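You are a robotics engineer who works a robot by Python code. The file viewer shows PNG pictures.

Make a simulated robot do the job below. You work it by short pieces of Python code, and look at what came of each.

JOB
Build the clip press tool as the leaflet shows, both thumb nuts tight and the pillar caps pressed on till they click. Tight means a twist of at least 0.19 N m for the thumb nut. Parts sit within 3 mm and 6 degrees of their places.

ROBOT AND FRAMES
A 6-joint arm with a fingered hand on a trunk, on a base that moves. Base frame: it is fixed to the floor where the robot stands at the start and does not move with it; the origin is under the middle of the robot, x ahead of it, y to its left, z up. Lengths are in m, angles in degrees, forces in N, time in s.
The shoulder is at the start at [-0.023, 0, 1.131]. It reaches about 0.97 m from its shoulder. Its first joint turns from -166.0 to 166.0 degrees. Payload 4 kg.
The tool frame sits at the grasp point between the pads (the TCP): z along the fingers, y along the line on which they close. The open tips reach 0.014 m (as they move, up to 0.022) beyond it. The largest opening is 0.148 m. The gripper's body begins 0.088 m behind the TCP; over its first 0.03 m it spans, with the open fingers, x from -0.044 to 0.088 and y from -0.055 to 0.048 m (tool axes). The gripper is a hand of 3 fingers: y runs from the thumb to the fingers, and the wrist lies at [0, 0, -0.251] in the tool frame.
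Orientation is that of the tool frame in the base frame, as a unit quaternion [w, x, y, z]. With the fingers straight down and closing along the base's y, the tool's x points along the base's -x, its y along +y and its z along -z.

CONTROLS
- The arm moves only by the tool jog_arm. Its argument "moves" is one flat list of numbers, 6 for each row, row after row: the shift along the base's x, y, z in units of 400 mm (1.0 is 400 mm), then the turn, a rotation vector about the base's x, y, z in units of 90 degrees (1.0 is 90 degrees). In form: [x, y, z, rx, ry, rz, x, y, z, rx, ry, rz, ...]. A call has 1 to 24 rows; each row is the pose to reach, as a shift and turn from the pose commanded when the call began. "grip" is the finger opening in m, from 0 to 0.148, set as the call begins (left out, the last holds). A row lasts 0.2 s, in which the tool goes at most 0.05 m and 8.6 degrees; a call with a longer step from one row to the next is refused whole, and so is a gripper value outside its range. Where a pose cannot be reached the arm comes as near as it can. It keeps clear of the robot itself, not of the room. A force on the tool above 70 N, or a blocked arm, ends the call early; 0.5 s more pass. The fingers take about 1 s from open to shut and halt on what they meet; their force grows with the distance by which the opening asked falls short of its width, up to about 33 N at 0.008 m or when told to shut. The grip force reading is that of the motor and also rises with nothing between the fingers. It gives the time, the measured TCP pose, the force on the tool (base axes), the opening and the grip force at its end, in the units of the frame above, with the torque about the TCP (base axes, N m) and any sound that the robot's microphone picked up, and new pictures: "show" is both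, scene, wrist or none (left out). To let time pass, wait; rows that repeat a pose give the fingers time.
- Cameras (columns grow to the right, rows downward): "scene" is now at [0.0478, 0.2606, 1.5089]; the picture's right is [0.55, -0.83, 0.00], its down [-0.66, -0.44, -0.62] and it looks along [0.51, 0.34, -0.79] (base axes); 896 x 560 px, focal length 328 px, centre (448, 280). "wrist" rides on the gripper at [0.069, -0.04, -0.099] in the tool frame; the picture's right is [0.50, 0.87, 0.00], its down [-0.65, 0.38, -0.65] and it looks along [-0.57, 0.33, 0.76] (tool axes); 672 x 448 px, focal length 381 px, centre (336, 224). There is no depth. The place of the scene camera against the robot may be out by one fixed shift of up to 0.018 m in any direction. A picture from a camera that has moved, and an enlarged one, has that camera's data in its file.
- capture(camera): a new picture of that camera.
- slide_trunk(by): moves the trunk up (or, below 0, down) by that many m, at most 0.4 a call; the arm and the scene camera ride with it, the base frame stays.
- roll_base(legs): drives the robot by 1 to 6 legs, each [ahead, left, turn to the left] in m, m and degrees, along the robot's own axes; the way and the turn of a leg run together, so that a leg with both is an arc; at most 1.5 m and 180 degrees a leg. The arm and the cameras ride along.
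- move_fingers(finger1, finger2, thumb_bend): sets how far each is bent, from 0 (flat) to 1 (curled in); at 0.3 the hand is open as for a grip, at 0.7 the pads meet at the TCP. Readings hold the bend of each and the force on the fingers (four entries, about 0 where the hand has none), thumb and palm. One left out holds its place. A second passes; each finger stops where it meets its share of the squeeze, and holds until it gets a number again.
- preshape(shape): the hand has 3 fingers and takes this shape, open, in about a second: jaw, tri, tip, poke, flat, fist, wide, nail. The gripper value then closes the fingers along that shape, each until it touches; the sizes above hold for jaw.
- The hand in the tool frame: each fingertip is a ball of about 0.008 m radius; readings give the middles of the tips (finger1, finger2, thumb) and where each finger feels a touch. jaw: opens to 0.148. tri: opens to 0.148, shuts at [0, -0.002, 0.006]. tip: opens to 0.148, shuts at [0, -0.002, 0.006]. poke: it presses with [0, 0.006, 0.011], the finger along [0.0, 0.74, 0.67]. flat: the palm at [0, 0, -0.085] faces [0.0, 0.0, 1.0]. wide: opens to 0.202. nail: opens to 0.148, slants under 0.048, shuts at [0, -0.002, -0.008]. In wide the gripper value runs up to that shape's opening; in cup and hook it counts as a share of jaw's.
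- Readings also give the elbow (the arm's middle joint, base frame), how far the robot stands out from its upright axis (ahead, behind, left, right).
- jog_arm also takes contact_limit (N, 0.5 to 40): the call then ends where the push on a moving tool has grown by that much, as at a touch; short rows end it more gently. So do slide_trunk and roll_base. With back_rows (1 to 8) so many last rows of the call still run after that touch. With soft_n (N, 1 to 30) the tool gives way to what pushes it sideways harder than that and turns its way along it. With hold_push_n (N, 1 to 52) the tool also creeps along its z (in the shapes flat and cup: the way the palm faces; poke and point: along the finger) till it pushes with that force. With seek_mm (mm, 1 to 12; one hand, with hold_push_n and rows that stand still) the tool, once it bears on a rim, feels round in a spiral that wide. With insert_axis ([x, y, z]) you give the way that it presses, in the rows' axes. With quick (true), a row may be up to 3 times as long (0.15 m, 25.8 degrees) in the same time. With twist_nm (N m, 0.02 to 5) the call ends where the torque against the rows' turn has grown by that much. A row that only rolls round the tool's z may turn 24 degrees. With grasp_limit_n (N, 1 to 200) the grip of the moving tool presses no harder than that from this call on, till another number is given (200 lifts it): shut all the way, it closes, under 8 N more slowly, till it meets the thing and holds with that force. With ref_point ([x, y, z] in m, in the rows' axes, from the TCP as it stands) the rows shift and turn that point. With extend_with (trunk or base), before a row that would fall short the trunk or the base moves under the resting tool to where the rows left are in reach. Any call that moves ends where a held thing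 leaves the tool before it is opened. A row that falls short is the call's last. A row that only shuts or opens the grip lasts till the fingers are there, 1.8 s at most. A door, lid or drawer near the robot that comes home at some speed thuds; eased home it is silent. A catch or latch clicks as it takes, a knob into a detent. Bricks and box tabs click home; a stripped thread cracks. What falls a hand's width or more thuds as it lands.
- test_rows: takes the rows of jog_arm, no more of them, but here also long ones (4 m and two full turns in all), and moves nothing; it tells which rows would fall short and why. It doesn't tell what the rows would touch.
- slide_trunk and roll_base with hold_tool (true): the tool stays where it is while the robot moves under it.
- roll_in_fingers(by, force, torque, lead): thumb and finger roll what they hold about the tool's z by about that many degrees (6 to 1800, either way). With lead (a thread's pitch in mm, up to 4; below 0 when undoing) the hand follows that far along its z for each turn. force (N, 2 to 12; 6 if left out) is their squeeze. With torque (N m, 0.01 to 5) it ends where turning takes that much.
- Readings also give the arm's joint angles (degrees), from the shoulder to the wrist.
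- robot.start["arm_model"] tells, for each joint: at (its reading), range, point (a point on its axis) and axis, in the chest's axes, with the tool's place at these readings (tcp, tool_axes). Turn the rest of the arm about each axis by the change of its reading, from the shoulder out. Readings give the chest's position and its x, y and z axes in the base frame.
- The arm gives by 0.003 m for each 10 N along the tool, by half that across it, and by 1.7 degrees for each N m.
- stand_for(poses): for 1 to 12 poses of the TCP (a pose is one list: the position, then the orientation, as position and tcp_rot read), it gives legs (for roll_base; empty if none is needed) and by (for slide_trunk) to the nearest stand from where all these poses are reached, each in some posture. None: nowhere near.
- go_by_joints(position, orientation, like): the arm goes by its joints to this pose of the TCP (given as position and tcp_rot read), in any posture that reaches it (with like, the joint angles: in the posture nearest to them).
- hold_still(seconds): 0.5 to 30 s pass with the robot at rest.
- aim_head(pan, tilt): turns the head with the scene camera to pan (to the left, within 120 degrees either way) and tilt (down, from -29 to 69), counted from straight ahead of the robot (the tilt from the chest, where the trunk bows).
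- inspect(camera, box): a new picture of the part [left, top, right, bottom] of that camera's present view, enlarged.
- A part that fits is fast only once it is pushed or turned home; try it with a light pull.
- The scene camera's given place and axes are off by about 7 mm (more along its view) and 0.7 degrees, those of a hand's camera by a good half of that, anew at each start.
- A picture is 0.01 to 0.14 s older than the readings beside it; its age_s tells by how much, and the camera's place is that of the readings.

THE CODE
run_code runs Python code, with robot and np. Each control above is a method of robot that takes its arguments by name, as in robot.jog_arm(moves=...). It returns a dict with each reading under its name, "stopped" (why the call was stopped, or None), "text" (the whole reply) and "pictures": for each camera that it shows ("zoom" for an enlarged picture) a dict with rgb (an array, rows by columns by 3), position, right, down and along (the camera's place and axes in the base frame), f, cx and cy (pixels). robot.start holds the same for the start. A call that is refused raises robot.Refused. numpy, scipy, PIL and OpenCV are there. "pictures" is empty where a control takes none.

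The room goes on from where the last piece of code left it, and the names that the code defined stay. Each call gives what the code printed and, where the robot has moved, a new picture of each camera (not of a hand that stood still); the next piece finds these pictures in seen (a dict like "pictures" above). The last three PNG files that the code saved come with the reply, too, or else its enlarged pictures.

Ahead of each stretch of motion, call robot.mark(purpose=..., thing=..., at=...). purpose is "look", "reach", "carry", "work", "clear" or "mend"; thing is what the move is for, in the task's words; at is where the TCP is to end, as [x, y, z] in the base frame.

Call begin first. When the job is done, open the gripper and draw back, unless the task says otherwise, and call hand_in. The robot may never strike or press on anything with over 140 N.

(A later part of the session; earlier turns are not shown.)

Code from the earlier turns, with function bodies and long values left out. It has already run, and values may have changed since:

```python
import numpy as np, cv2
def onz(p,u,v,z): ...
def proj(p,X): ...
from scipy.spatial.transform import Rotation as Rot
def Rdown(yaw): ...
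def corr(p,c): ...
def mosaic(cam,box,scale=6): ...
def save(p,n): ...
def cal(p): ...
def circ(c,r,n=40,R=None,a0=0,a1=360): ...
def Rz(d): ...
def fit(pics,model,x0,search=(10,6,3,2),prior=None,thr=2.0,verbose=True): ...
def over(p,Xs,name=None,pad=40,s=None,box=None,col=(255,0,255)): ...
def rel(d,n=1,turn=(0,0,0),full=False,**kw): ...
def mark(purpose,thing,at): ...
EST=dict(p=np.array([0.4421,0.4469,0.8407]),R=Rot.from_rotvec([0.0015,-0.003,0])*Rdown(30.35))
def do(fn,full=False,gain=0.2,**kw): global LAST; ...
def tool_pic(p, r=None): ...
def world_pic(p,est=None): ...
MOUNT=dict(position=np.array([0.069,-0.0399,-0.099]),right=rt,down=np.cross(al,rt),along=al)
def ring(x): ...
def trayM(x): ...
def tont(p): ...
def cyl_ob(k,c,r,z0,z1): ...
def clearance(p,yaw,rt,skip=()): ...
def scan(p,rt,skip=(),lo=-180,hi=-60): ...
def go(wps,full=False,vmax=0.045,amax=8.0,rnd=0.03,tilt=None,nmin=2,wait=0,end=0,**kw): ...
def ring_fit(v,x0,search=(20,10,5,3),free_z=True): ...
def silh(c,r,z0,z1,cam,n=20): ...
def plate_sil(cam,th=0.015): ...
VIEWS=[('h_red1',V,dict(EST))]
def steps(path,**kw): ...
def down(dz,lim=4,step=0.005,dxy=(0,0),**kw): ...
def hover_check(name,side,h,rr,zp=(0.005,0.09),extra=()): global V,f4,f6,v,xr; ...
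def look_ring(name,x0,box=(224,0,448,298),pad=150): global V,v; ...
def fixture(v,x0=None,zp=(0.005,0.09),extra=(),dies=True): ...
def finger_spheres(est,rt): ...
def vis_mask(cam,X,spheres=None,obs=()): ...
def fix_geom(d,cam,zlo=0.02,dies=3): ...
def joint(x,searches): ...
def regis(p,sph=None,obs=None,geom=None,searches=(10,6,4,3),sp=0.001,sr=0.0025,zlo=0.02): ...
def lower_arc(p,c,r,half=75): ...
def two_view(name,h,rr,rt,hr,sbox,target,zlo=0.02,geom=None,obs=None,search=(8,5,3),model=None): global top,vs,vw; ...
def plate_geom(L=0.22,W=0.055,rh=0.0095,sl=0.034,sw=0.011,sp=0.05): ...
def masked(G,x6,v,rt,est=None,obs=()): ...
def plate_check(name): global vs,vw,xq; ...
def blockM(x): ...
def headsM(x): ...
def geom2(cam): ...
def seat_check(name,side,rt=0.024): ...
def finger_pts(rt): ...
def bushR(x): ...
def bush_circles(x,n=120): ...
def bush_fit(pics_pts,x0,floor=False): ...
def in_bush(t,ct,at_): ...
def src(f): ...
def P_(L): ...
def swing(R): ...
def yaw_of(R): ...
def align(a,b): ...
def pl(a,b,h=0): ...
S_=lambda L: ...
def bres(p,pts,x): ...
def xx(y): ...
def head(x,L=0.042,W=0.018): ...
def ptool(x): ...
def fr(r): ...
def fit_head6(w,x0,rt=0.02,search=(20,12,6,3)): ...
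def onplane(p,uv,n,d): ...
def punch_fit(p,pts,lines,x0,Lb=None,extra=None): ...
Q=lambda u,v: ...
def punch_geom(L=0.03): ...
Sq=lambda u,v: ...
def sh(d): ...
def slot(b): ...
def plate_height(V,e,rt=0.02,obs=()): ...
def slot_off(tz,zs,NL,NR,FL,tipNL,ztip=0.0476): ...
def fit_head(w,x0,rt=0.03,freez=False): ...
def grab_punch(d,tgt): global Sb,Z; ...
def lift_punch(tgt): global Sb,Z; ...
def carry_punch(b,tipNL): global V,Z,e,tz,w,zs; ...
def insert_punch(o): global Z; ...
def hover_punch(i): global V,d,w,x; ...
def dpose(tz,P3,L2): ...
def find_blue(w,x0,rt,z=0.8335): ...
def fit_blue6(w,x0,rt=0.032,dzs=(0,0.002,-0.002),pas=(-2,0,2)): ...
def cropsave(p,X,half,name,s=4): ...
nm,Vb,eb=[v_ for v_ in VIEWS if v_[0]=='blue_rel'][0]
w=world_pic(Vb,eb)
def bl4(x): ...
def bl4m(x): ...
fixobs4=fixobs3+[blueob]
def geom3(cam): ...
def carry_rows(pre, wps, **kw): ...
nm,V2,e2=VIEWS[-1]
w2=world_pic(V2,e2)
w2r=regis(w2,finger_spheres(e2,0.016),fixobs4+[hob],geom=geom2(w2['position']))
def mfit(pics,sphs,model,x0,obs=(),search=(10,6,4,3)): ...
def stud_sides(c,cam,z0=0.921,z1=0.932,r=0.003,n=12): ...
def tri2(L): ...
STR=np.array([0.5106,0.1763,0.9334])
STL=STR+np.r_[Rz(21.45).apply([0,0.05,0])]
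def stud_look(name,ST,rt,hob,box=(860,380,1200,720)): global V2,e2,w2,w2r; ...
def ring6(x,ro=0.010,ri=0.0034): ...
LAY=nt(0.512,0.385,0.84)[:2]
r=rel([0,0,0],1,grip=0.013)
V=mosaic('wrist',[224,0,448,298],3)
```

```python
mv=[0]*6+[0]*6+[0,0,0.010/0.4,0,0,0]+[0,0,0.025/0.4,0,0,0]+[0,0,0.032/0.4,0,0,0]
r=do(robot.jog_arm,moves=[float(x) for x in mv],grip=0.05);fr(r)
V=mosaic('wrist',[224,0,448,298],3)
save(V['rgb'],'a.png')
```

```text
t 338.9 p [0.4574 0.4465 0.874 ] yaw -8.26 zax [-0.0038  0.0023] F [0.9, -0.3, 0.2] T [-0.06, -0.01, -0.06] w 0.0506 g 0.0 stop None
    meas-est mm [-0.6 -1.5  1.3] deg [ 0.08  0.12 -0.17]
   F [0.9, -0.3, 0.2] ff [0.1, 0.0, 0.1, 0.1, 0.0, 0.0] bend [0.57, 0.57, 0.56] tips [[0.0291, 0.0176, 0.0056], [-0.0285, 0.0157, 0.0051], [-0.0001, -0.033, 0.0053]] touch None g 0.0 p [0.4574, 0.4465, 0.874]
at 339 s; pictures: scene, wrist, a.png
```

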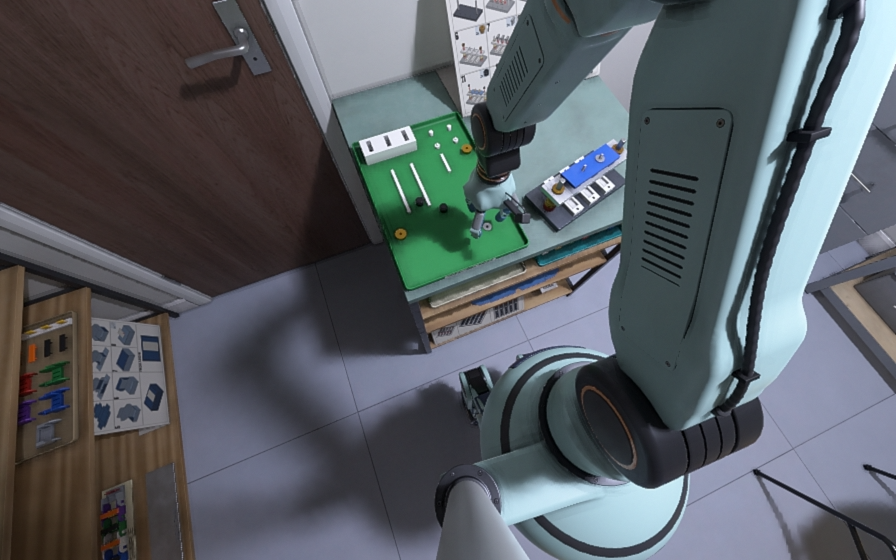

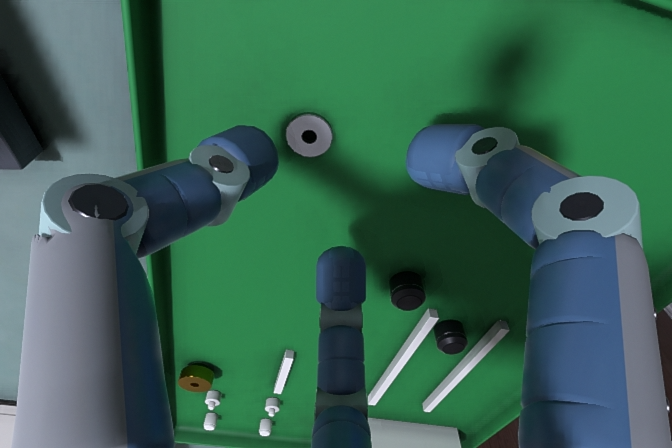

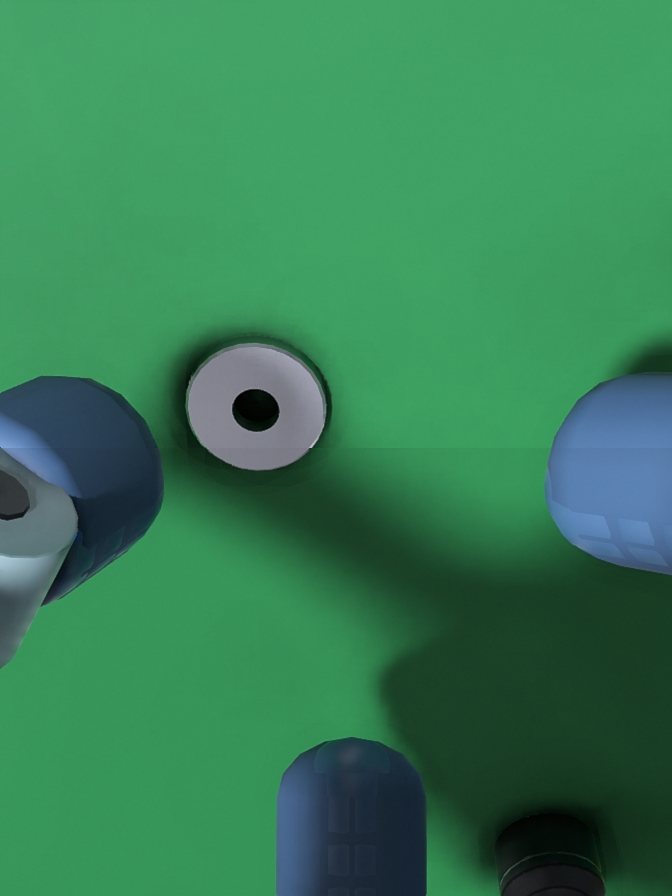

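```python
v=world_pic(V);c=onz(v,256,406,0.8282)
xa=ring_fit(v,np.r_[c,0.010,0.0034]);xz=ring_fit(v,np.r_[c,0.010,0.0034],free_z=False);print(xa,xz,tont(xz[:3]))
WF=xz[:3].copy()
mark('mend','washer',np.r_[WF[:2],0.826])
r=do(robot.preshape,True,shape='nail');fr(r)
r=go([(np.r_[WF[:2],0.858],-8),(np.r_[WF[:2],0.850],-8)],grip=0.030,vmax=0.012,wait=1);fr(r)
xw=look_ring('washF',np.r_[WF,0.010,0.0034],pad=200)
```

```text
fit med 0.27 px, inl 64/80
  fit med 0.30 px, inl 68/80
[0.4586 0.4339 0.8286 0.01   0.0034] [0.4589 0.434  0.8282 0.01   0.0033] [0.5111 0.371 ]
t 339.8 p [0.4575 0.4464 0.8738] yaw -8.26 zax [-0.0038  0.0023] F [0.2, 0.5, -0.2] T [-0.01, 0.01, 0.01] w 0.1388 g 0.1 stop None
    tips [[0.0696, 0.0389, 0.0057], [-0.0699, 0.0396, 0.0057], [-0.0005, -0.0805, 0.0062]] ff [0.0, 0.0, 0.1, 0.0, 0.0, 0.0] bend [0.3, 0.3, 0.33] J [-4.6, 24.9, 0.0, 125.3, -1.4, 22.7, -75.8]
   F [0.2, 0.5, -0.2] ff [0.0, 0.0, 0.1, 0.0, 0.0, 0.0] bend [0.3, 0.3, 0.33] tips [[0.0696, 0.0389, 0.0057], [-0.0699, 0.0396, 0.0057], [-0.0005, -0.0805, 0.0062]] touch None g 0.1 p [0.4575, 0.4464, 0.8738]
t 343.6 p [0.4599 0.4336 0.849 ] yaw -8.26 zax [-0.0038  0.0023] F [0.0, 0.1, -0.4] T [0.01, -0.01, -0.02] w 0.0299 g 0.1 stop None
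    meas-est mm [ 1.  -0.4 -1. ] deg [ 0.13  0.22 -0.26]
   F [0.0, 0.1, -0.4] ff [0.1, 0.1, 0.0, 0.0, 0.0, 0.1] bend [0.67, 0.67, 0.56] tips [[0.0202, 0.012, -0.0075], [-0.0207, 0.012, -0.0079], [-0.0005, -0.0226, -0.0077]] touch None g 0.1 p [0.4599, 0.4336, 0.849]
  fit med 0.43 px, inl 57/80
  fit med 0.44 px, inl 60/80
washF [0.4589 0.434  0.8282] free z [0.4582 0.4338 0.8287] fixed z [0.4585 0.4339 0.8282 0.01   0.0033] tool [ 0.0005 -0.0001  0.0216]
at 344 s; pictures: scene, wrist, a.png
```

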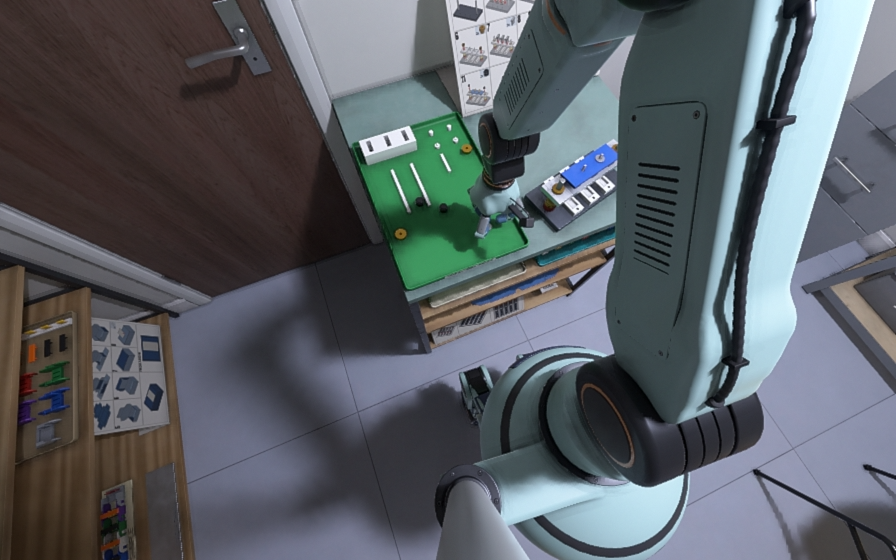

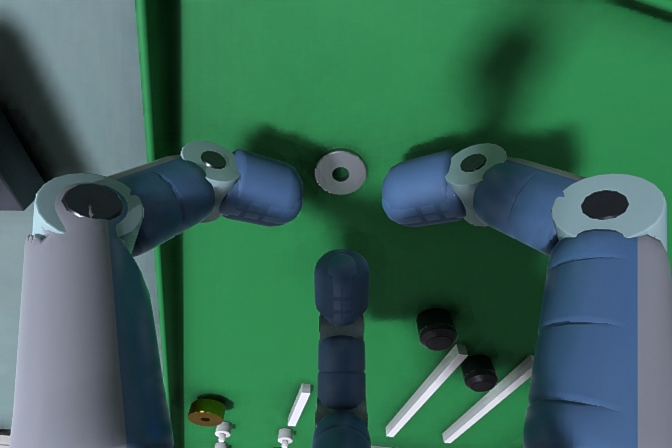

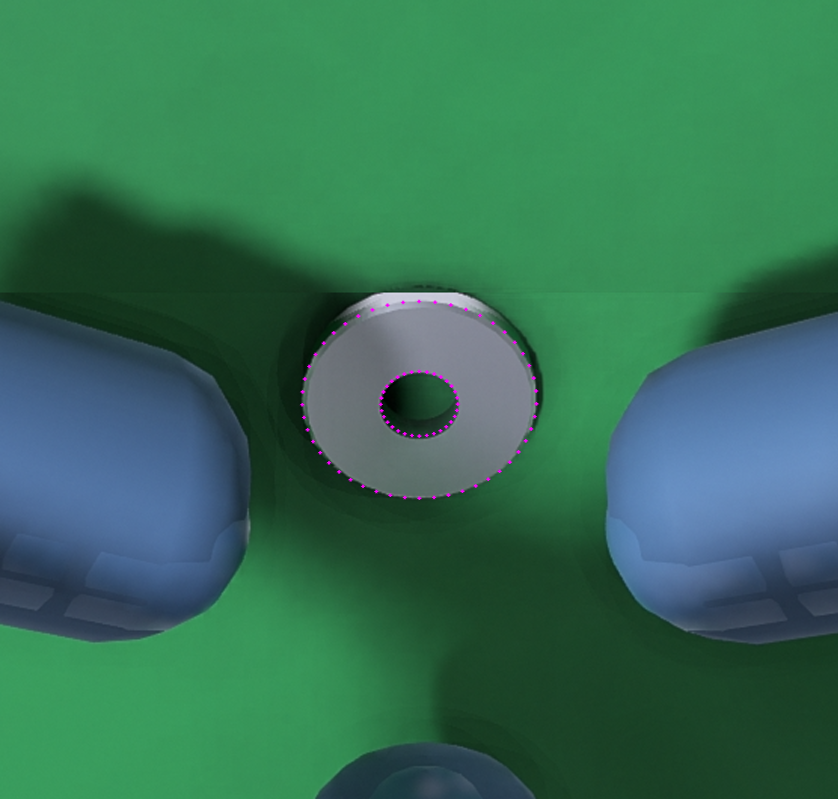

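```python
r=down(EST['p'][2]-0.8215,lim=3,step=0.005,dxy=(-0.0002,0));fr(r)
xw=look_ring('washFlow',np.r_[0.4585,0.4339,0.8282,0.010,0.0034],pad=200)
```

```text
t 345.6 p [0.4617 0.4355 0.8229] yaw -8.26 zax [-0.0038  0.0023] F [-0.8, 0.2, 1.6] T [-0.03, 0.05, 0.0] w 0.0301 g 0.1 stop stopped in row 6: the force on the tool changed by as much as was asked; the commanded pose now lies on the row's line, as far along as the tool got
    {'touch': [[0.0161, 0.0094, 0.0003], None, None]}
    tips [[0.0202, 0.012, -0.0075], [-0.0194, 0.0104, -0.0075], [-0.0005, -0.0226, -0.0077]] ff [0.8, 0.1, 0.0, 0.1, 0.3, 0.1] bend [0.67, 0.67, 0.56] J [-2.6, 32.3, 0.0, 124.4, -1.1, 16.3, -78.1]
    went 26.9 of 28.3 mm
   F [-0.8, 0.2, 1.6] ff [0.8, 0.1, 0.0, 0.1, 0.3, 0.1] bend [0.67, 0.67, 0.56] tips [[0.0202, 0.012, -0.0075], [-0.0194, 0.0104, -0.0075], [-0.0005, -0.0226, -0.0077]] touch [[0.0161, 0.0094, 0.0003], None, None] g 0.1 p [0.4617, 0.4355, 0.8229]
  fit med 0.40 px, inl 53/80
  fit med 0.40 px, inl 54/80
washFlow [0.4585 0.4339 0.8282] free z [0.4576 0.4337 0.8276] fixed z [0.4572 0.4335 0.8282 0.0099 0.0032] tool [ 0.0016 -0.0007 -0.0053]
at 346 s; pictures: scene, wrist, a.png
```

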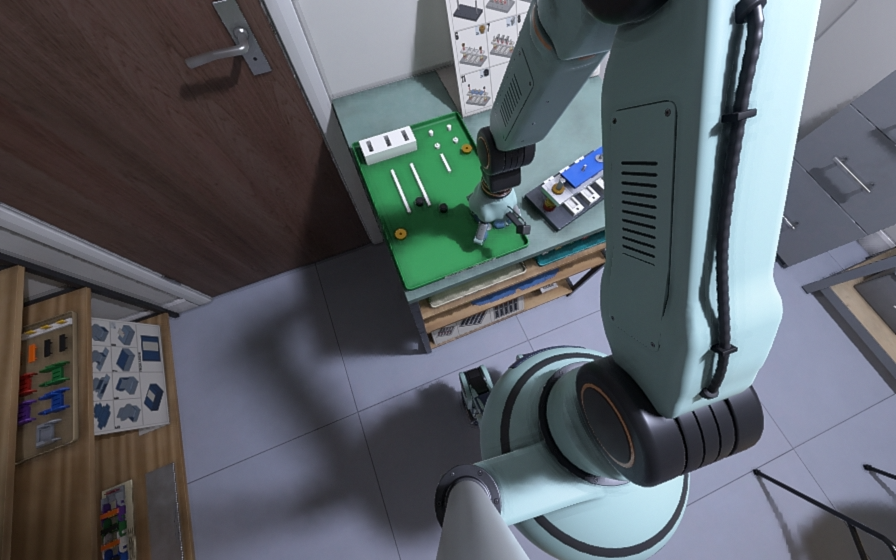

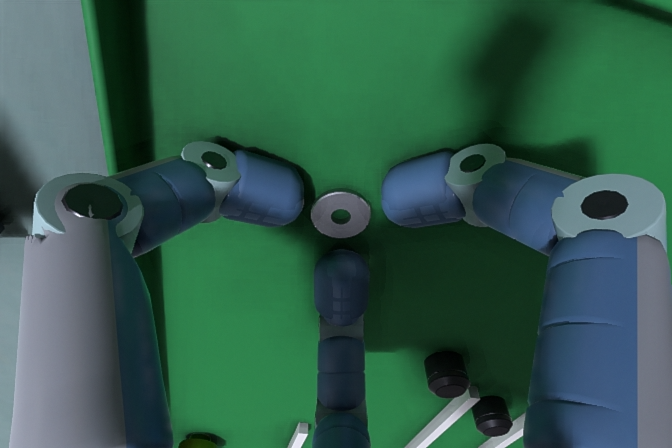

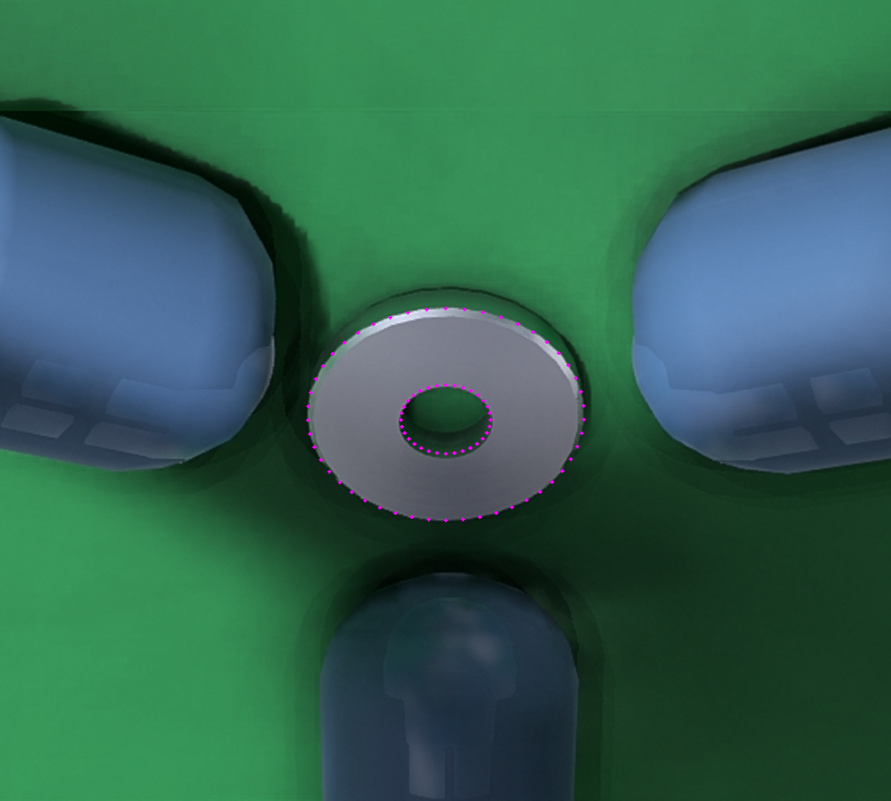

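```python
r=rel([0,0,0],4,grip=0,grasp_limit_n=5,hold_push_n=3);fr(r)
V=mosaic('wrist',[224,0,448,298],3)
save(cv2.resize(V['rgb'][350:850,100:600],(1000,1000),interpolation=cv2.INTER_CUBIC),'a.png')
```

```text
t 346.9 p [0.4617 0.4356 0.8226] yaw -8.26 zax [-0.0038  0.0023] F [-0.1, 0.5, 2.7] T [0.01, -0.01, 0.0] w 0.0158 g 4.7 stop None
    {'mean force': [-0.24, 0.45, 2.74], 'touch': [[0.0074, 0.0031, -0.0032], [-0.0085, 0.0055, -0.0035], [-0.0021, -0.0098, -0.0031]]}
   F [-0.1, 0.5, 2.7] ff [4.6, 3.8, 0.0, 0.0, 4.2, 0.0] bend [0.72, 0.72, 0.59] tips [[0.0122, 0.007, -0.0092], [-0.013, 0.0071, -0.0094], [-0.0001, -0.0158, -0.0087]] touch [[0.0074, 0.0031, -0.0032], [-0.0085, 0.0055, -0.0035], [-0.0021, -0.0098, -0.0031]] g 4.7 p [0.4617, 0.4356, 0.8226]
at 347 s; pictures: scene, wrist, a.png
```

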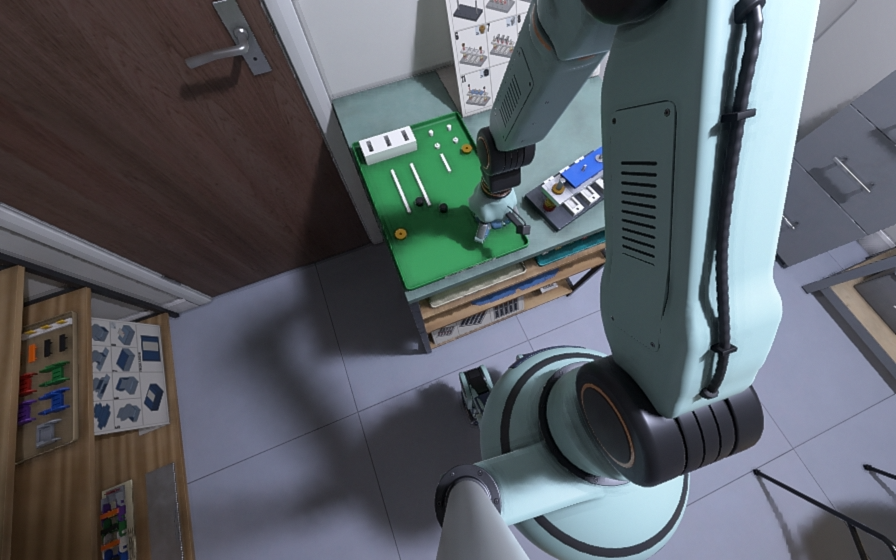

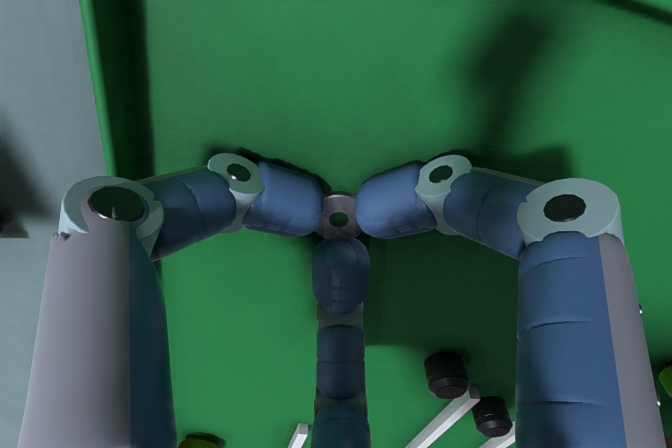

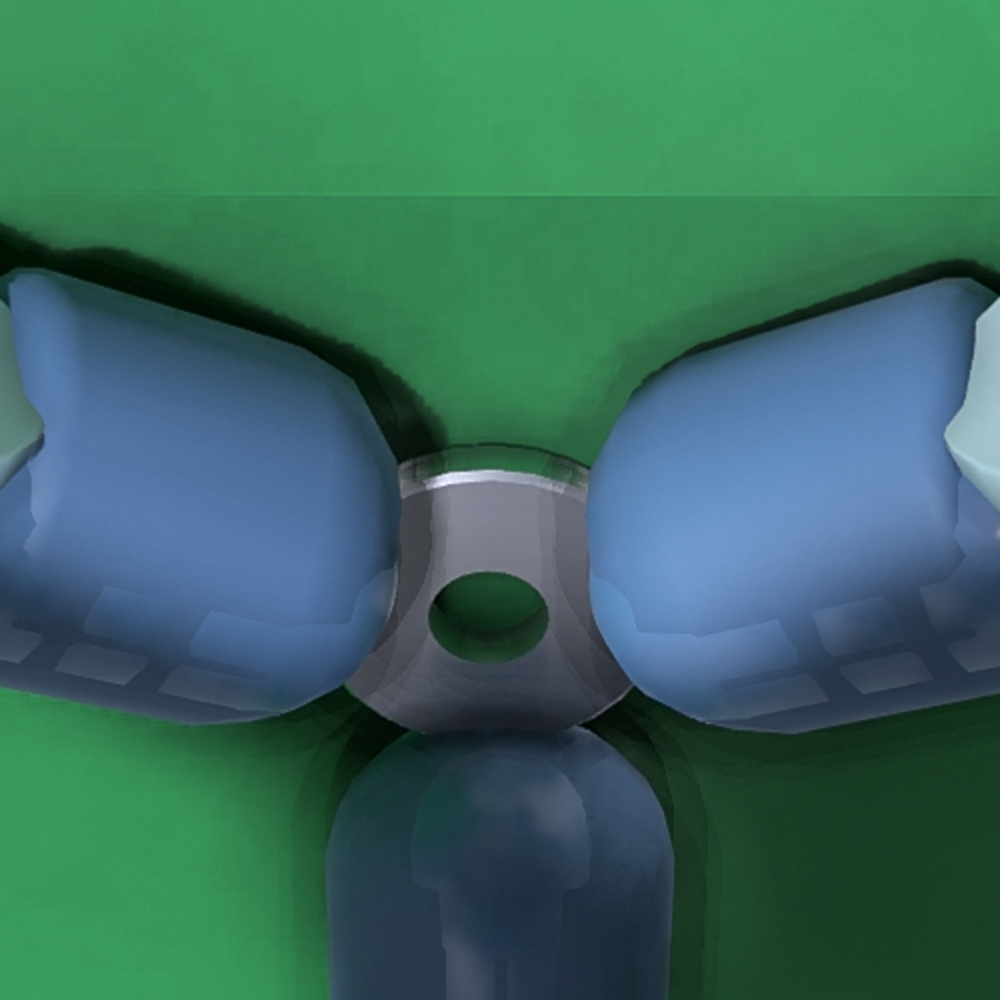

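```python
r=rel([0,0,0.024],3);fr(r)
V=mosaic('wrist',[224,0,448,298],3)
save(cv2.resize(V['rgb'][350:850,100:600],(1000,1000),interpolation=cv2.INTER_CUBIC),'a.png')
```

```text
t 348.0 p [0.4611 0.433  0.8458] yaw -8.26 zax [-0.0038  0.0023] F [0.4, -0.9, 0.1] T [-0.02, -0.02, 0.02] w 0.0148 g 4.9 stop None
    {'touch': [[0.0082, 0.0031, -0.0021], [-0.0081, 0.0055, -0.0023], [-0.0019, -0.0098, -0.0022]]}
    meas-est mm [ 2.2 -0.9 -0.8] deg [ 0.1   0.18 -0.21]
   F [0.4, -0.9, 0.1] ff [3.4, 3.2, 0.0, 0.1, 3.1, 0.0] bend [0.72, 0.72, 0.59] tips [[0.0123, 0.007, -0.0084], [-0.013, 0.0074, -0.009], [0.0003, -0.015, -0.0072]] touch [[0.0082, 0.0031, -0.0021], [-0.0081, 0.0055, -0.0023], [-0.0019, -0.0098, -0.0022]] g 4.9 p [0.4611, 0.433, 0.8458]
at 348 s; pictures: scene, wrist, a.png
```

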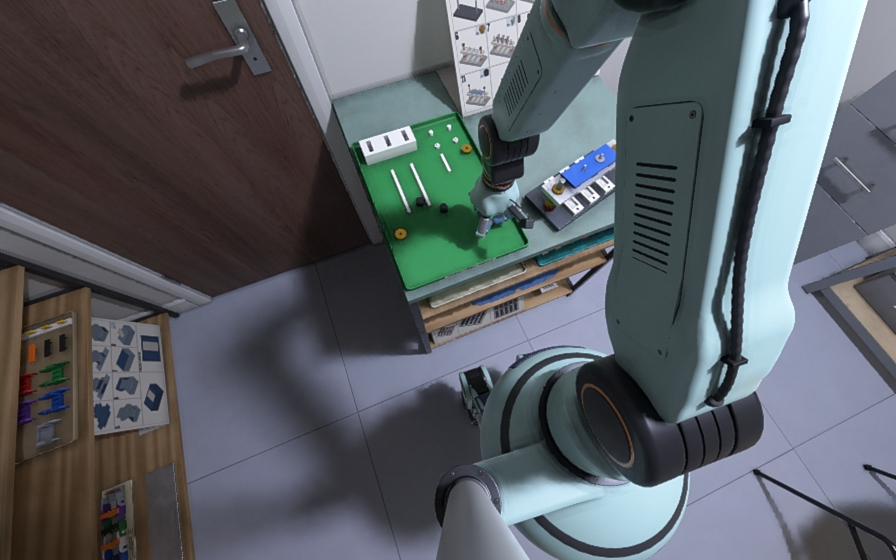

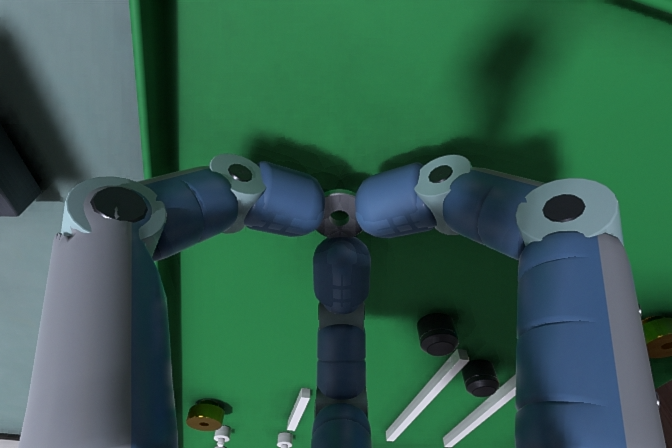

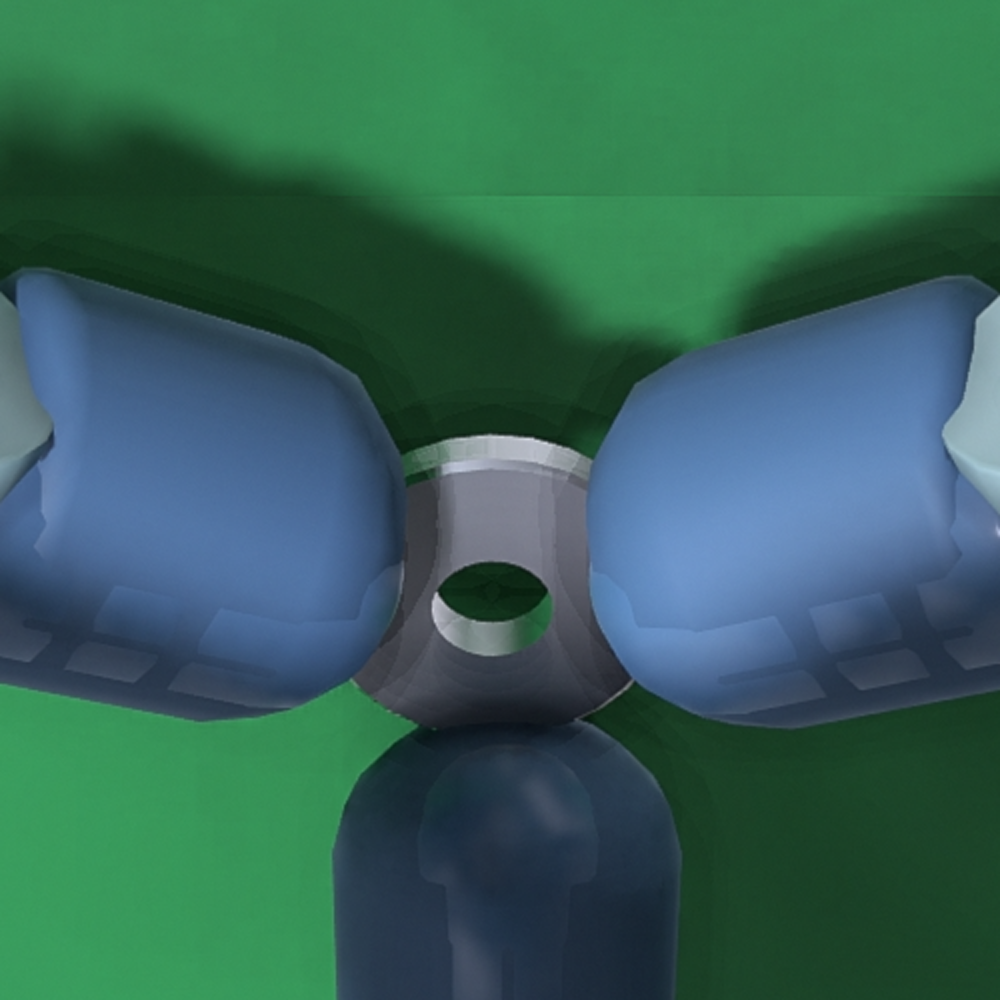

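```python
tg=STL[:2]+np.array([0.0002,-0.0004])
mark('carry','washer',np.r_[tg,0.921])
r=go([(np.r_[EST['p'][:2]+[0.002,-0.015],0.90],-8),(np.r_[0.475,0.355,0.962],-8),(np.r_[tg,0.962],-8),(np.r_[tg,0.9385],-8)],vmax=0.04,amax=6.0);fr(r)
q,im=stud_look('washB_h2',STL,0.016,(0.03,0.0,0.02))
c0=e2['p']+e2['R'].apply([0,0,-0.0037])+(w2r['position']-w2['position'])
xh=fit([w2r],lambda y:circ(np.r_[y,c0[2]],0.0034),c0[:2],search=(14,8,4,3));print('hole',xh,c0,'offset mm',(STL[:2]-xh)*1000)
over(w2r,[circ(STL,0.002,12)[0],stud_sides(STL,w2r['position'],0.919)[0],circ(np.r_[STL[:2],0.9187],0.003,16)[0],circ(np.r_[xh,c0[2]],0.0034,20)[0]],'a.png',box=[880,450,1160,730],s=3.6);
```

```text
t 350.4 p [0.4941 0.222  0.9374] yaw -8.26 zax [-0.0058  0.0024] F [0.0, -0.8, -0.4] T [-0.02, 0.02, 0.04] w 0.0147 g 4.7 stop None
    {'touch': [[0.0078, 0.003, -0.0009], [-0.0087, 0.005, -0.0021], [-0.0014, -0.0099, -0.0025]]}
    meas-est mm [ 1.6 -0.4 -1.1] deg [ 0.14  0.34 -0.26]
   F [0.0, -0.8, -0.4] ff [3.2, 3.1, 0.0, 0.1, 3.0, 0.0] bend [0.72, 0.72, 0.59] tips [[0.0123, 0.007, -0.0084], [-0.013, 0.0074, -0.009], [0.0003, -0.015, -0.0072]] touch [[0.0078, 0.003, -0.0009], [-0.0087, 0.005, -0.0021], [-0.0014, -0.0099, -0.0025]] g 4.7 p [0.4941, 0.222, 0.9374]
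  regis n 187 med 0.87 shift mm [1.2 0.2 0.1] rot mrad [ 1.6 -0.1  0.1]
  fit med 0.20 px, inl 40/40
hole [0.4944 0.2223] [0.4941 0.2225 0.9421] offset mm [-2.0555  0.5113]
at 350 s; pictures: scene, wrist, a.png
```

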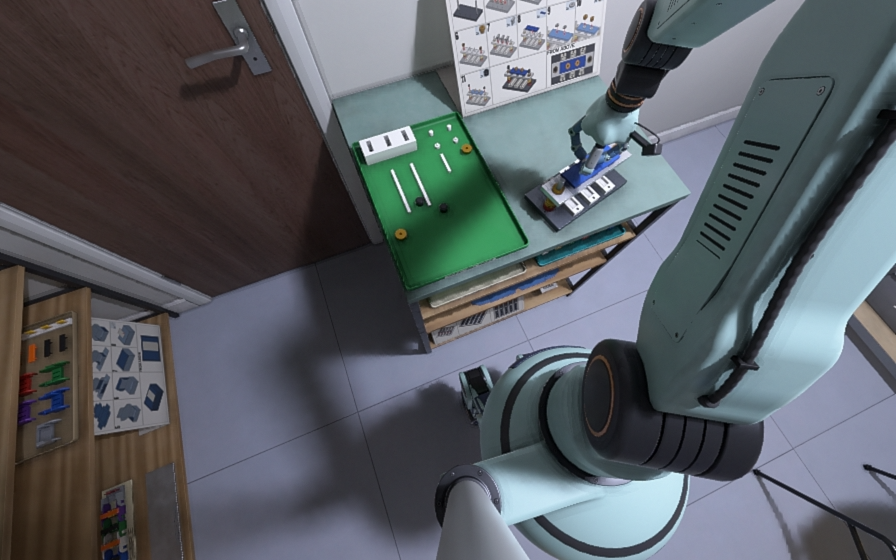

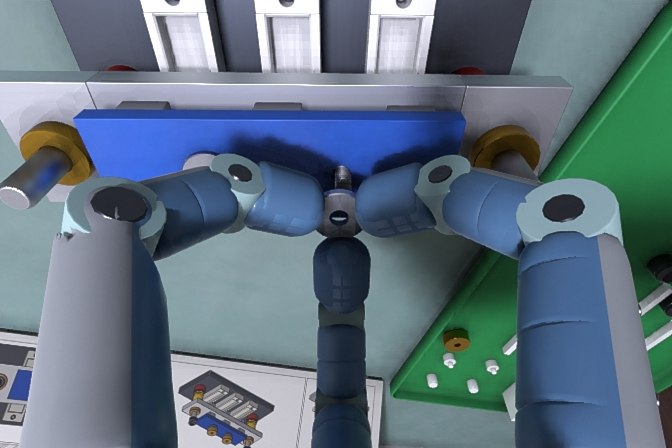

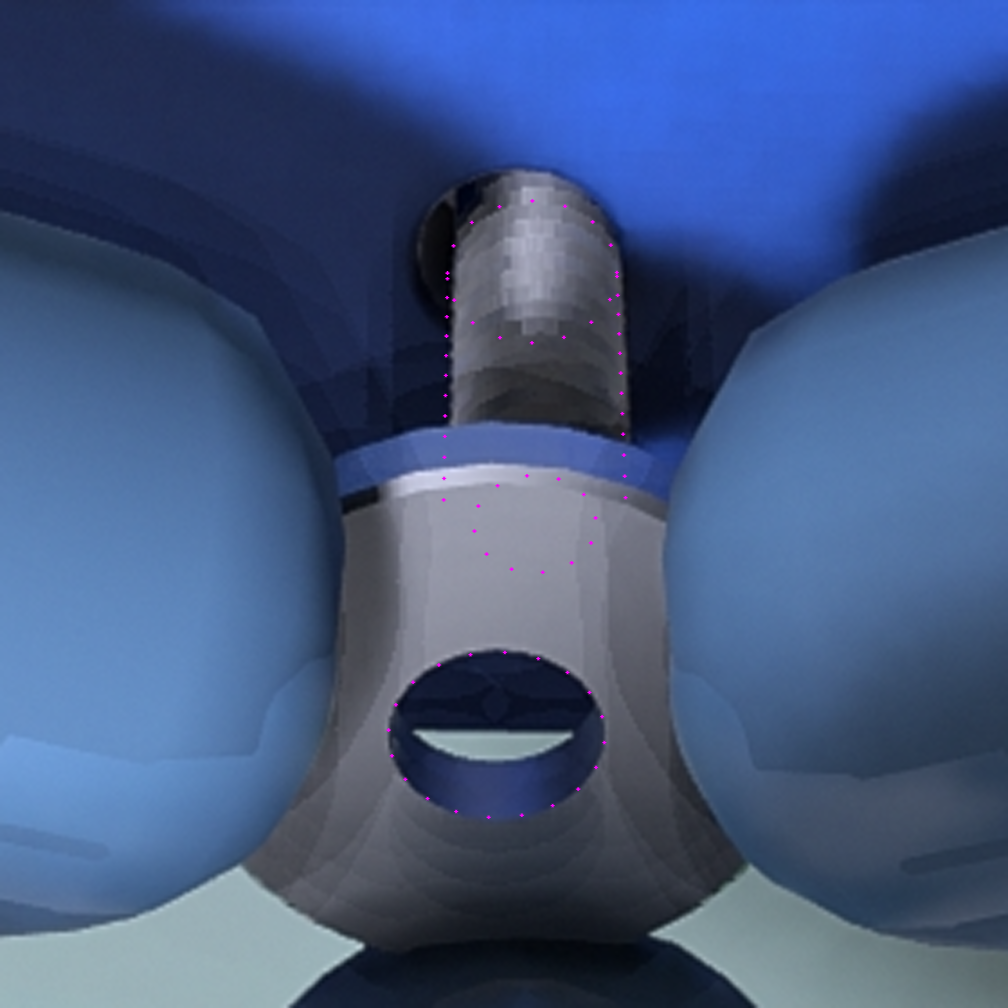

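```python
Sx=mosaic('scene',[520,110,669,203],6);s=cal(Sx)
vs=regis(s,finger_spheres(e2,0.03),fixobs4+[('c',e2['p'],0.09,e2['p'][2]+0.0,1.2)],sp=0.0005,sr=0.001,geom=geom2(s['position']))
u,w_=proj(vs,STL)
q,im=over(vs,[circ(STL,0.002,12)[0],stud_sides(STL,vs['position'],0.919)[0],circ(STR,0.002,12)[0],ring(np.r_[xh,c0[2],0.010,0.0034])[0]],'a.png',box=[u-110,w_-110,u+150,w_+90],s=4)
# earlier views: free fits of washer A and stud top in the camera frame
for nm in ('washA_on','washA_rel'):
    _,Vx,ex=[v_ for v_ in VIEWS if v_[0]==nm][0];wx=world_pic(Vx,ex)
    if nm=='washA_on':
        cw=fit([wx],lambda y:circ(y,0.0034),ex['p']+ex['R'].apply([0,0.001,0.0037]),search=(10,5,3));print(nm,'TCP',ex['p'],'hole',cw)
    else:
        c_=onz(wx,100+517/2,300+533/2,0.9215);cw=fit([wx],lambda y:circ(y,0.010),c_,search=(4,3));print(nm,'washer on plate free',cw,'at .9215',c_)
    for z in (0.9325,0.9335,0.9345): print('  stud top',z,onz(wx,100+522/2,300+(667 if nm=='washA_on' else 665)/2,z))
```

```text
regis n 70 med 0.41 shift mm [-0.2 -0.1 -0.1] rot mrad [-0.7  0.1  0.2]
  fit med 0.35 px, inl 31/40
washA_on TCP [0.5094 0.1747 0.9343] hole [0.5102 0.1764 0.9307]
  stud top 0.9325 [0.5106 0.1768 0.9325]
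  stud top 0.9335 [0.5099 0.1765 0.9335]
  stud top 0.9345 [0.5091 0.1761 0.9345]
Traceback (most recent call last):
  File "code192", line 8, in <module>
    _,Vx,ex=[v_ for v_ in VIEWS if v_[0]==nm][0];wx=world_pic(Vx,ex)
                                                    ~~~~~~~~~^^^^^^^
  File "code25", line 9, in world_pic
    e=est or EST;q=tool_pic(p)
                   ~~~~~~~~^^^
  File "code25", line 3, in tool_pic
    q=dict(p);q.update(MOUNT);return corr(q,cw)
                                     ~~~~^^^^^^
  File "code13", line 20, in corr
    B2=B@Rot.from_rotvec(c[3:6]).as_matrix()
         ~~~~~~~~~~~~~~~^^^^^^^^
ValueError: Expected `rot_vec` to have shape (3,) or (N, 3), got (0,)
at 350 s; pictures: a.png
```

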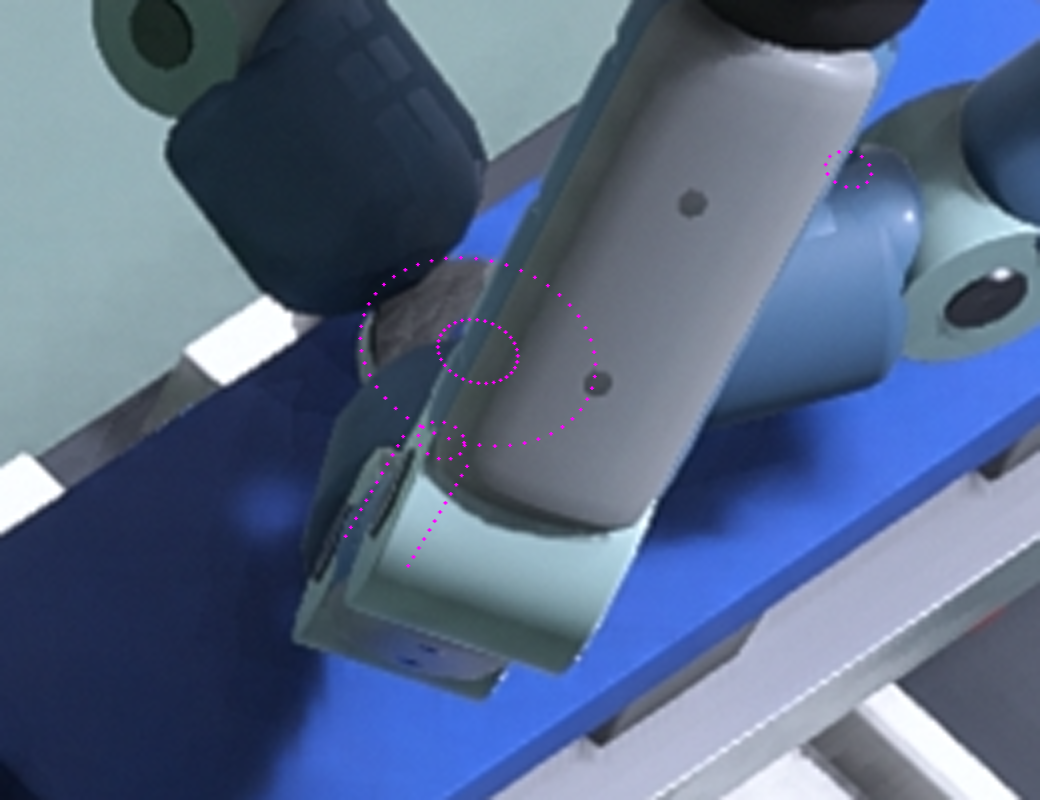

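```python
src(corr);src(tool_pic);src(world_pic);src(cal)
print({k:(v_ if k!='rgb' else None) for k,v_ in w2.items() if k not in('rgb','_sm')})
print(MOUNT)
save(im,'a.png')
```

```text
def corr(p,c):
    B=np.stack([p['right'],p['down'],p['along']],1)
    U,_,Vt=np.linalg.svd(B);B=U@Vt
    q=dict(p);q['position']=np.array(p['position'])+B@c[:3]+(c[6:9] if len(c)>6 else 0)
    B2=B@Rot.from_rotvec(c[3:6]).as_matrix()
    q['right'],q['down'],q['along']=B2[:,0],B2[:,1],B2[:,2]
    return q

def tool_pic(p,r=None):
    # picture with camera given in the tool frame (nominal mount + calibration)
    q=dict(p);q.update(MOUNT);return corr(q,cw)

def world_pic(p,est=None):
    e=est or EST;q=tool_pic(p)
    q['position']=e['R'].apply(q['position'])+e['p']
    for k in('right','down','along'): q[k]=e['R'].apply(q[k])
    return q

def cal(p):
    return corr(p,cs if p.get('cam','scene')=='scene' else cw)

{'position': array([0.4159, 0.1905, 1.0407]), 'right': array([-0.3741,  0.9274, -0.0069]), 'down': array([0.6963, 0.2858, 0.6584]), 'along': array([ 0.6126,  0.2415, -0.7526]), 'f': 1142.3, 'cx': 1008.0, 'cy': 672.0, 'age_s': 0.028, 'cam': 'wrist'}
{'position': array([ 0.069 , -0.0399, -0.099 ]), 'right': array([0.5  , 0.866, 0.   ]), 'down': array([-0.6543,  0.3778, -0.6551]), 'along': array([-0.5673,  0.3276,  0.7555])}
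at 350 s; pictures: a.png
```

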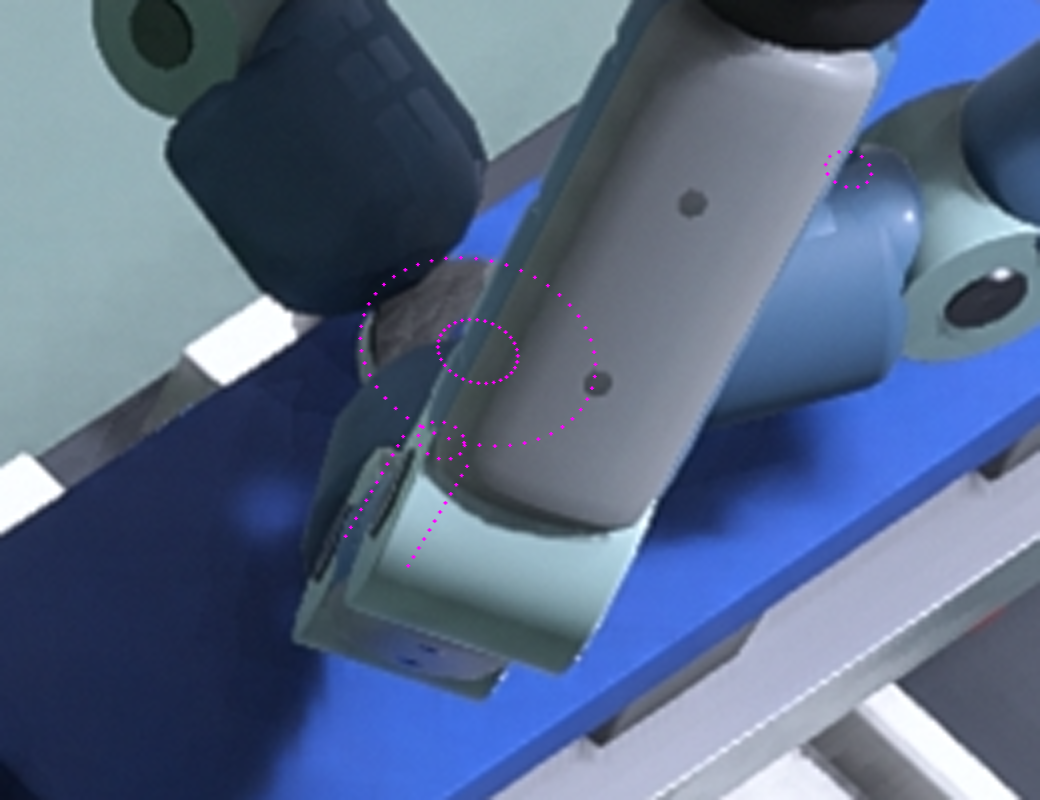

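```python
B=np.stack([MOUNT['right'],MOUNT['down'],MOUNT['along']],1);U,_,Vt=np.linalg.svd(B);B=U@Vt
Ri=e2['R'].inv()
pt=Ri.apply(w2['position']-e2['p']);B2=np.stack([Ri.apply(w2[k]) for k in('right','down','along')],1)
cw=np.r_[B.T@(pt-MOUNT['position']),Rot.from_matrix(B.T@B2).as_rotvec()];CW_SAVE=cw.copy();print(cw*1000)
t_=world_pic(Vb,eb);print('check',(t_['position']-w['position'])*1000 if isinstance(w,dict) else None)
# the blue plate + stud base seen in each stored view, after registration
res={}
for nm,ST,rt in (('washA_h',STR,0.016),('washB_h',STL,0.016),('washB_h2',STL,0.03)):
    _,Vx,ex=[v_ for v_ in VIEWS if v_[0]==nm][0];wx=world_pic(Vx,ex)
    wxr=regis(wx,finger_spheres(ex,rt),fixobs4,geom=geom2(wx['position']));res[nm]=(wx,wxr,ex)
print('stud near foot on z=.9187:')
print('A_h ',onz(res['washA_h'][1],860+472/3,380+213/3,0.9187))
print('B_h ',onz(res['washB_h'][1],860+493/3,380+218/3,0.9187))
print('B_h2',onz(res['washB_h2'][1],880+540/3.6,450+171/3.6,0.9187))
print('a axis',Rz(21.45).apply([0.003,0,0]),'STR',STR,'STL',STL)
print('left stud top near edge, B_h',onz(res['washB_h'][1],860+494/3,380+438/3,0.9334))
for nm in res: print(nm,'cam',res[nm][1]['position'],'TCP',res[nm][2]['p'])
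save(im,'a.png')
```

```text
[-0.6091 -0.5468 -4.8866 -5.2986 -5.6321 -5.4063]
check [0. 0. 0.]
  regis n 220 med 0.76 shift mm [ 0.7 -0.   0.4] rot mrad [ 1.4  0.5 -5.2]
  regis n 220 med 0.67 shift mm [ 0.   0.2 -0.1] rot mrad [3.2 0.5 2.9]
  regis n 177 med 0.92 shift mm [1.2 0.2 0.2] rot mrad [1.6 0.1 0.6]
stud near foot on z=.9187:
A_h  [0.5074 0.1749 0.9187]
B_h  [0.4885 0.2214 0.9187]
B_h2 [0.4883 0.2215 0.9187]
a axis [0.0028 0.0011 0.    ] STR [0.5106 0.1763 0.9334] STL [0.4923 0.2228 0.9334]
left stud top near edge, B_h [0.4905 0.2221 0.9334]
washA_h cam [0.4328 0.1446 1.057 ] TCP [0.5091 0.1765 0.9543]
washB_h cam [0.4149 0.19   1.0563] TCP [0.4919 0.2217 0.954 ]
washB_h2 cam [0.4171 0.1907 1.0409] TCP [0.4928 0.2223 0.9383]
at 350 s; pictures: a.png
```

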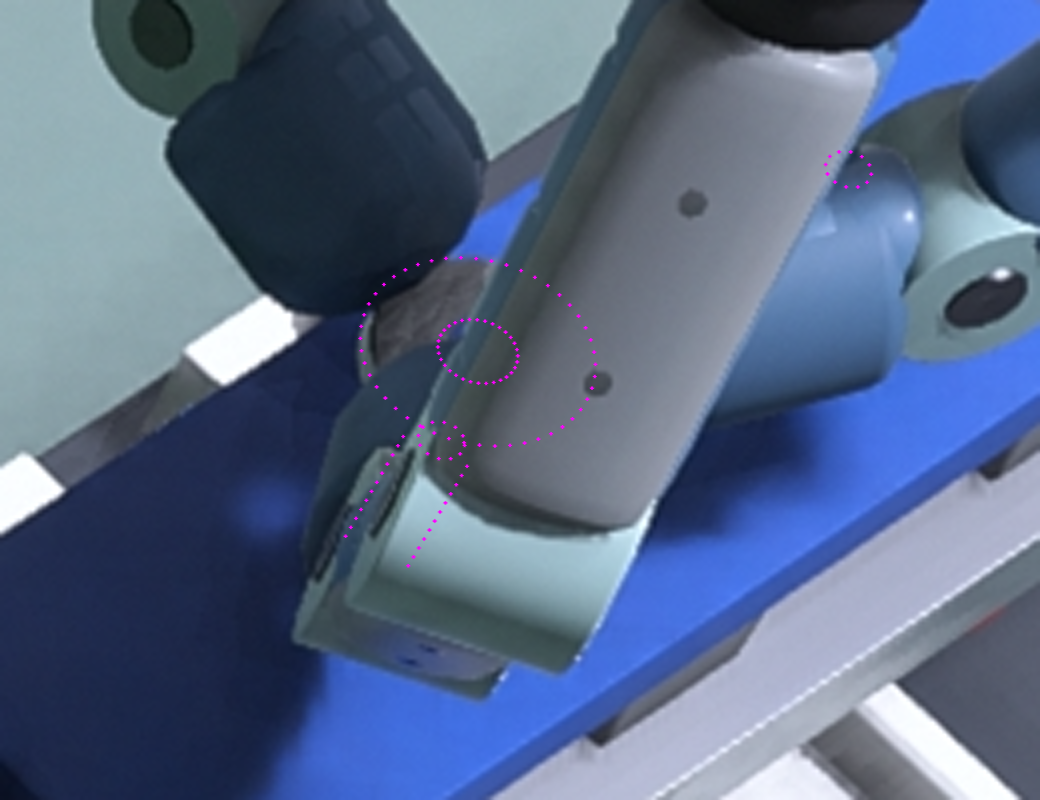

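```python
STL=np.array([0.4921,0.2228,0.9334])
r=rel([-0.0023,0.0005,-0.003],2);fr(r)
def look_nailwasher(name):
    global xh,c0
    stud_look(name,STL,0.03,(0.03,0.0,0.02))
    c0=e2['p']+e2['R'].apply([0,0,-0.0038])+(w2r['position']-w2['position'])
    xh=fit([w2r],lambda y:circ(np.r_[y,c0[2]],0.0034),c0[:2],search=(14,8,4,3));print('hole',xh,c0,'offset mm',(STL[:2]-xh)*1000)
    over(w2r,[circ(STL,0.002,12)[0],stud_sides(STL,w2r['position'],0.919)[0],circ(np.r_[STL[:2],0.9187],0.003,16)[0],circ(np.r_[xh,c0[2]],0.0034,20)[0]],'a.png',box=[880,450,1160,730],s=3.6)
look_nailwasher('washB_h3')
```

```text
t 351.2 p [0.4903 0.223  0.9348] yaw -8.26 zax [-0.0038  0.0023] F [-0.2, -0.2, 0.6] T [0.01, -0.01, 0.01] w 0.0147 g 5.2 stop None
    {'touch': [[0.008, 0.0027, -0.0016], [-0.009, 0.0048, -0.0017], [-0.0018, -0.0096, -0.0011]]}
    meas-est mm [-0.2  0.2 -0.5] deg [ 0.1   0.15 -0.21]
   F [-0.2, -0.2, 0.6] ff [3.5, 3.2, 0.0, 0.0, 3.7, 0.1] bend [0.72, 0.72, 0.59] tips [[0.0119, 0.0068, -0.0084], [-0.0124, 0.0063, -0.0095], [0.0003, -0.015, -0.0072]] touch [[0.008, 0.0027, -0.0016], [-0.009, 0.0048, -0.0017], [-0.0018, -0.0096, -0.0011]] g 5.2 p [0.4903, 0.223, 0.9348]
  regis n 169 med 0.62 shift mm [1.1 0.4 0.5] rot mrad [ 2.3  1.7 -0.4]
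  fit med 0.20 px, inl 40/40
hole [0.4917 0.2231] [0.4916 0.2233 0.9395] offset mm [ 0.3598 -0.2731]
at 351 s; pictures: scene, wrist, a.png
```

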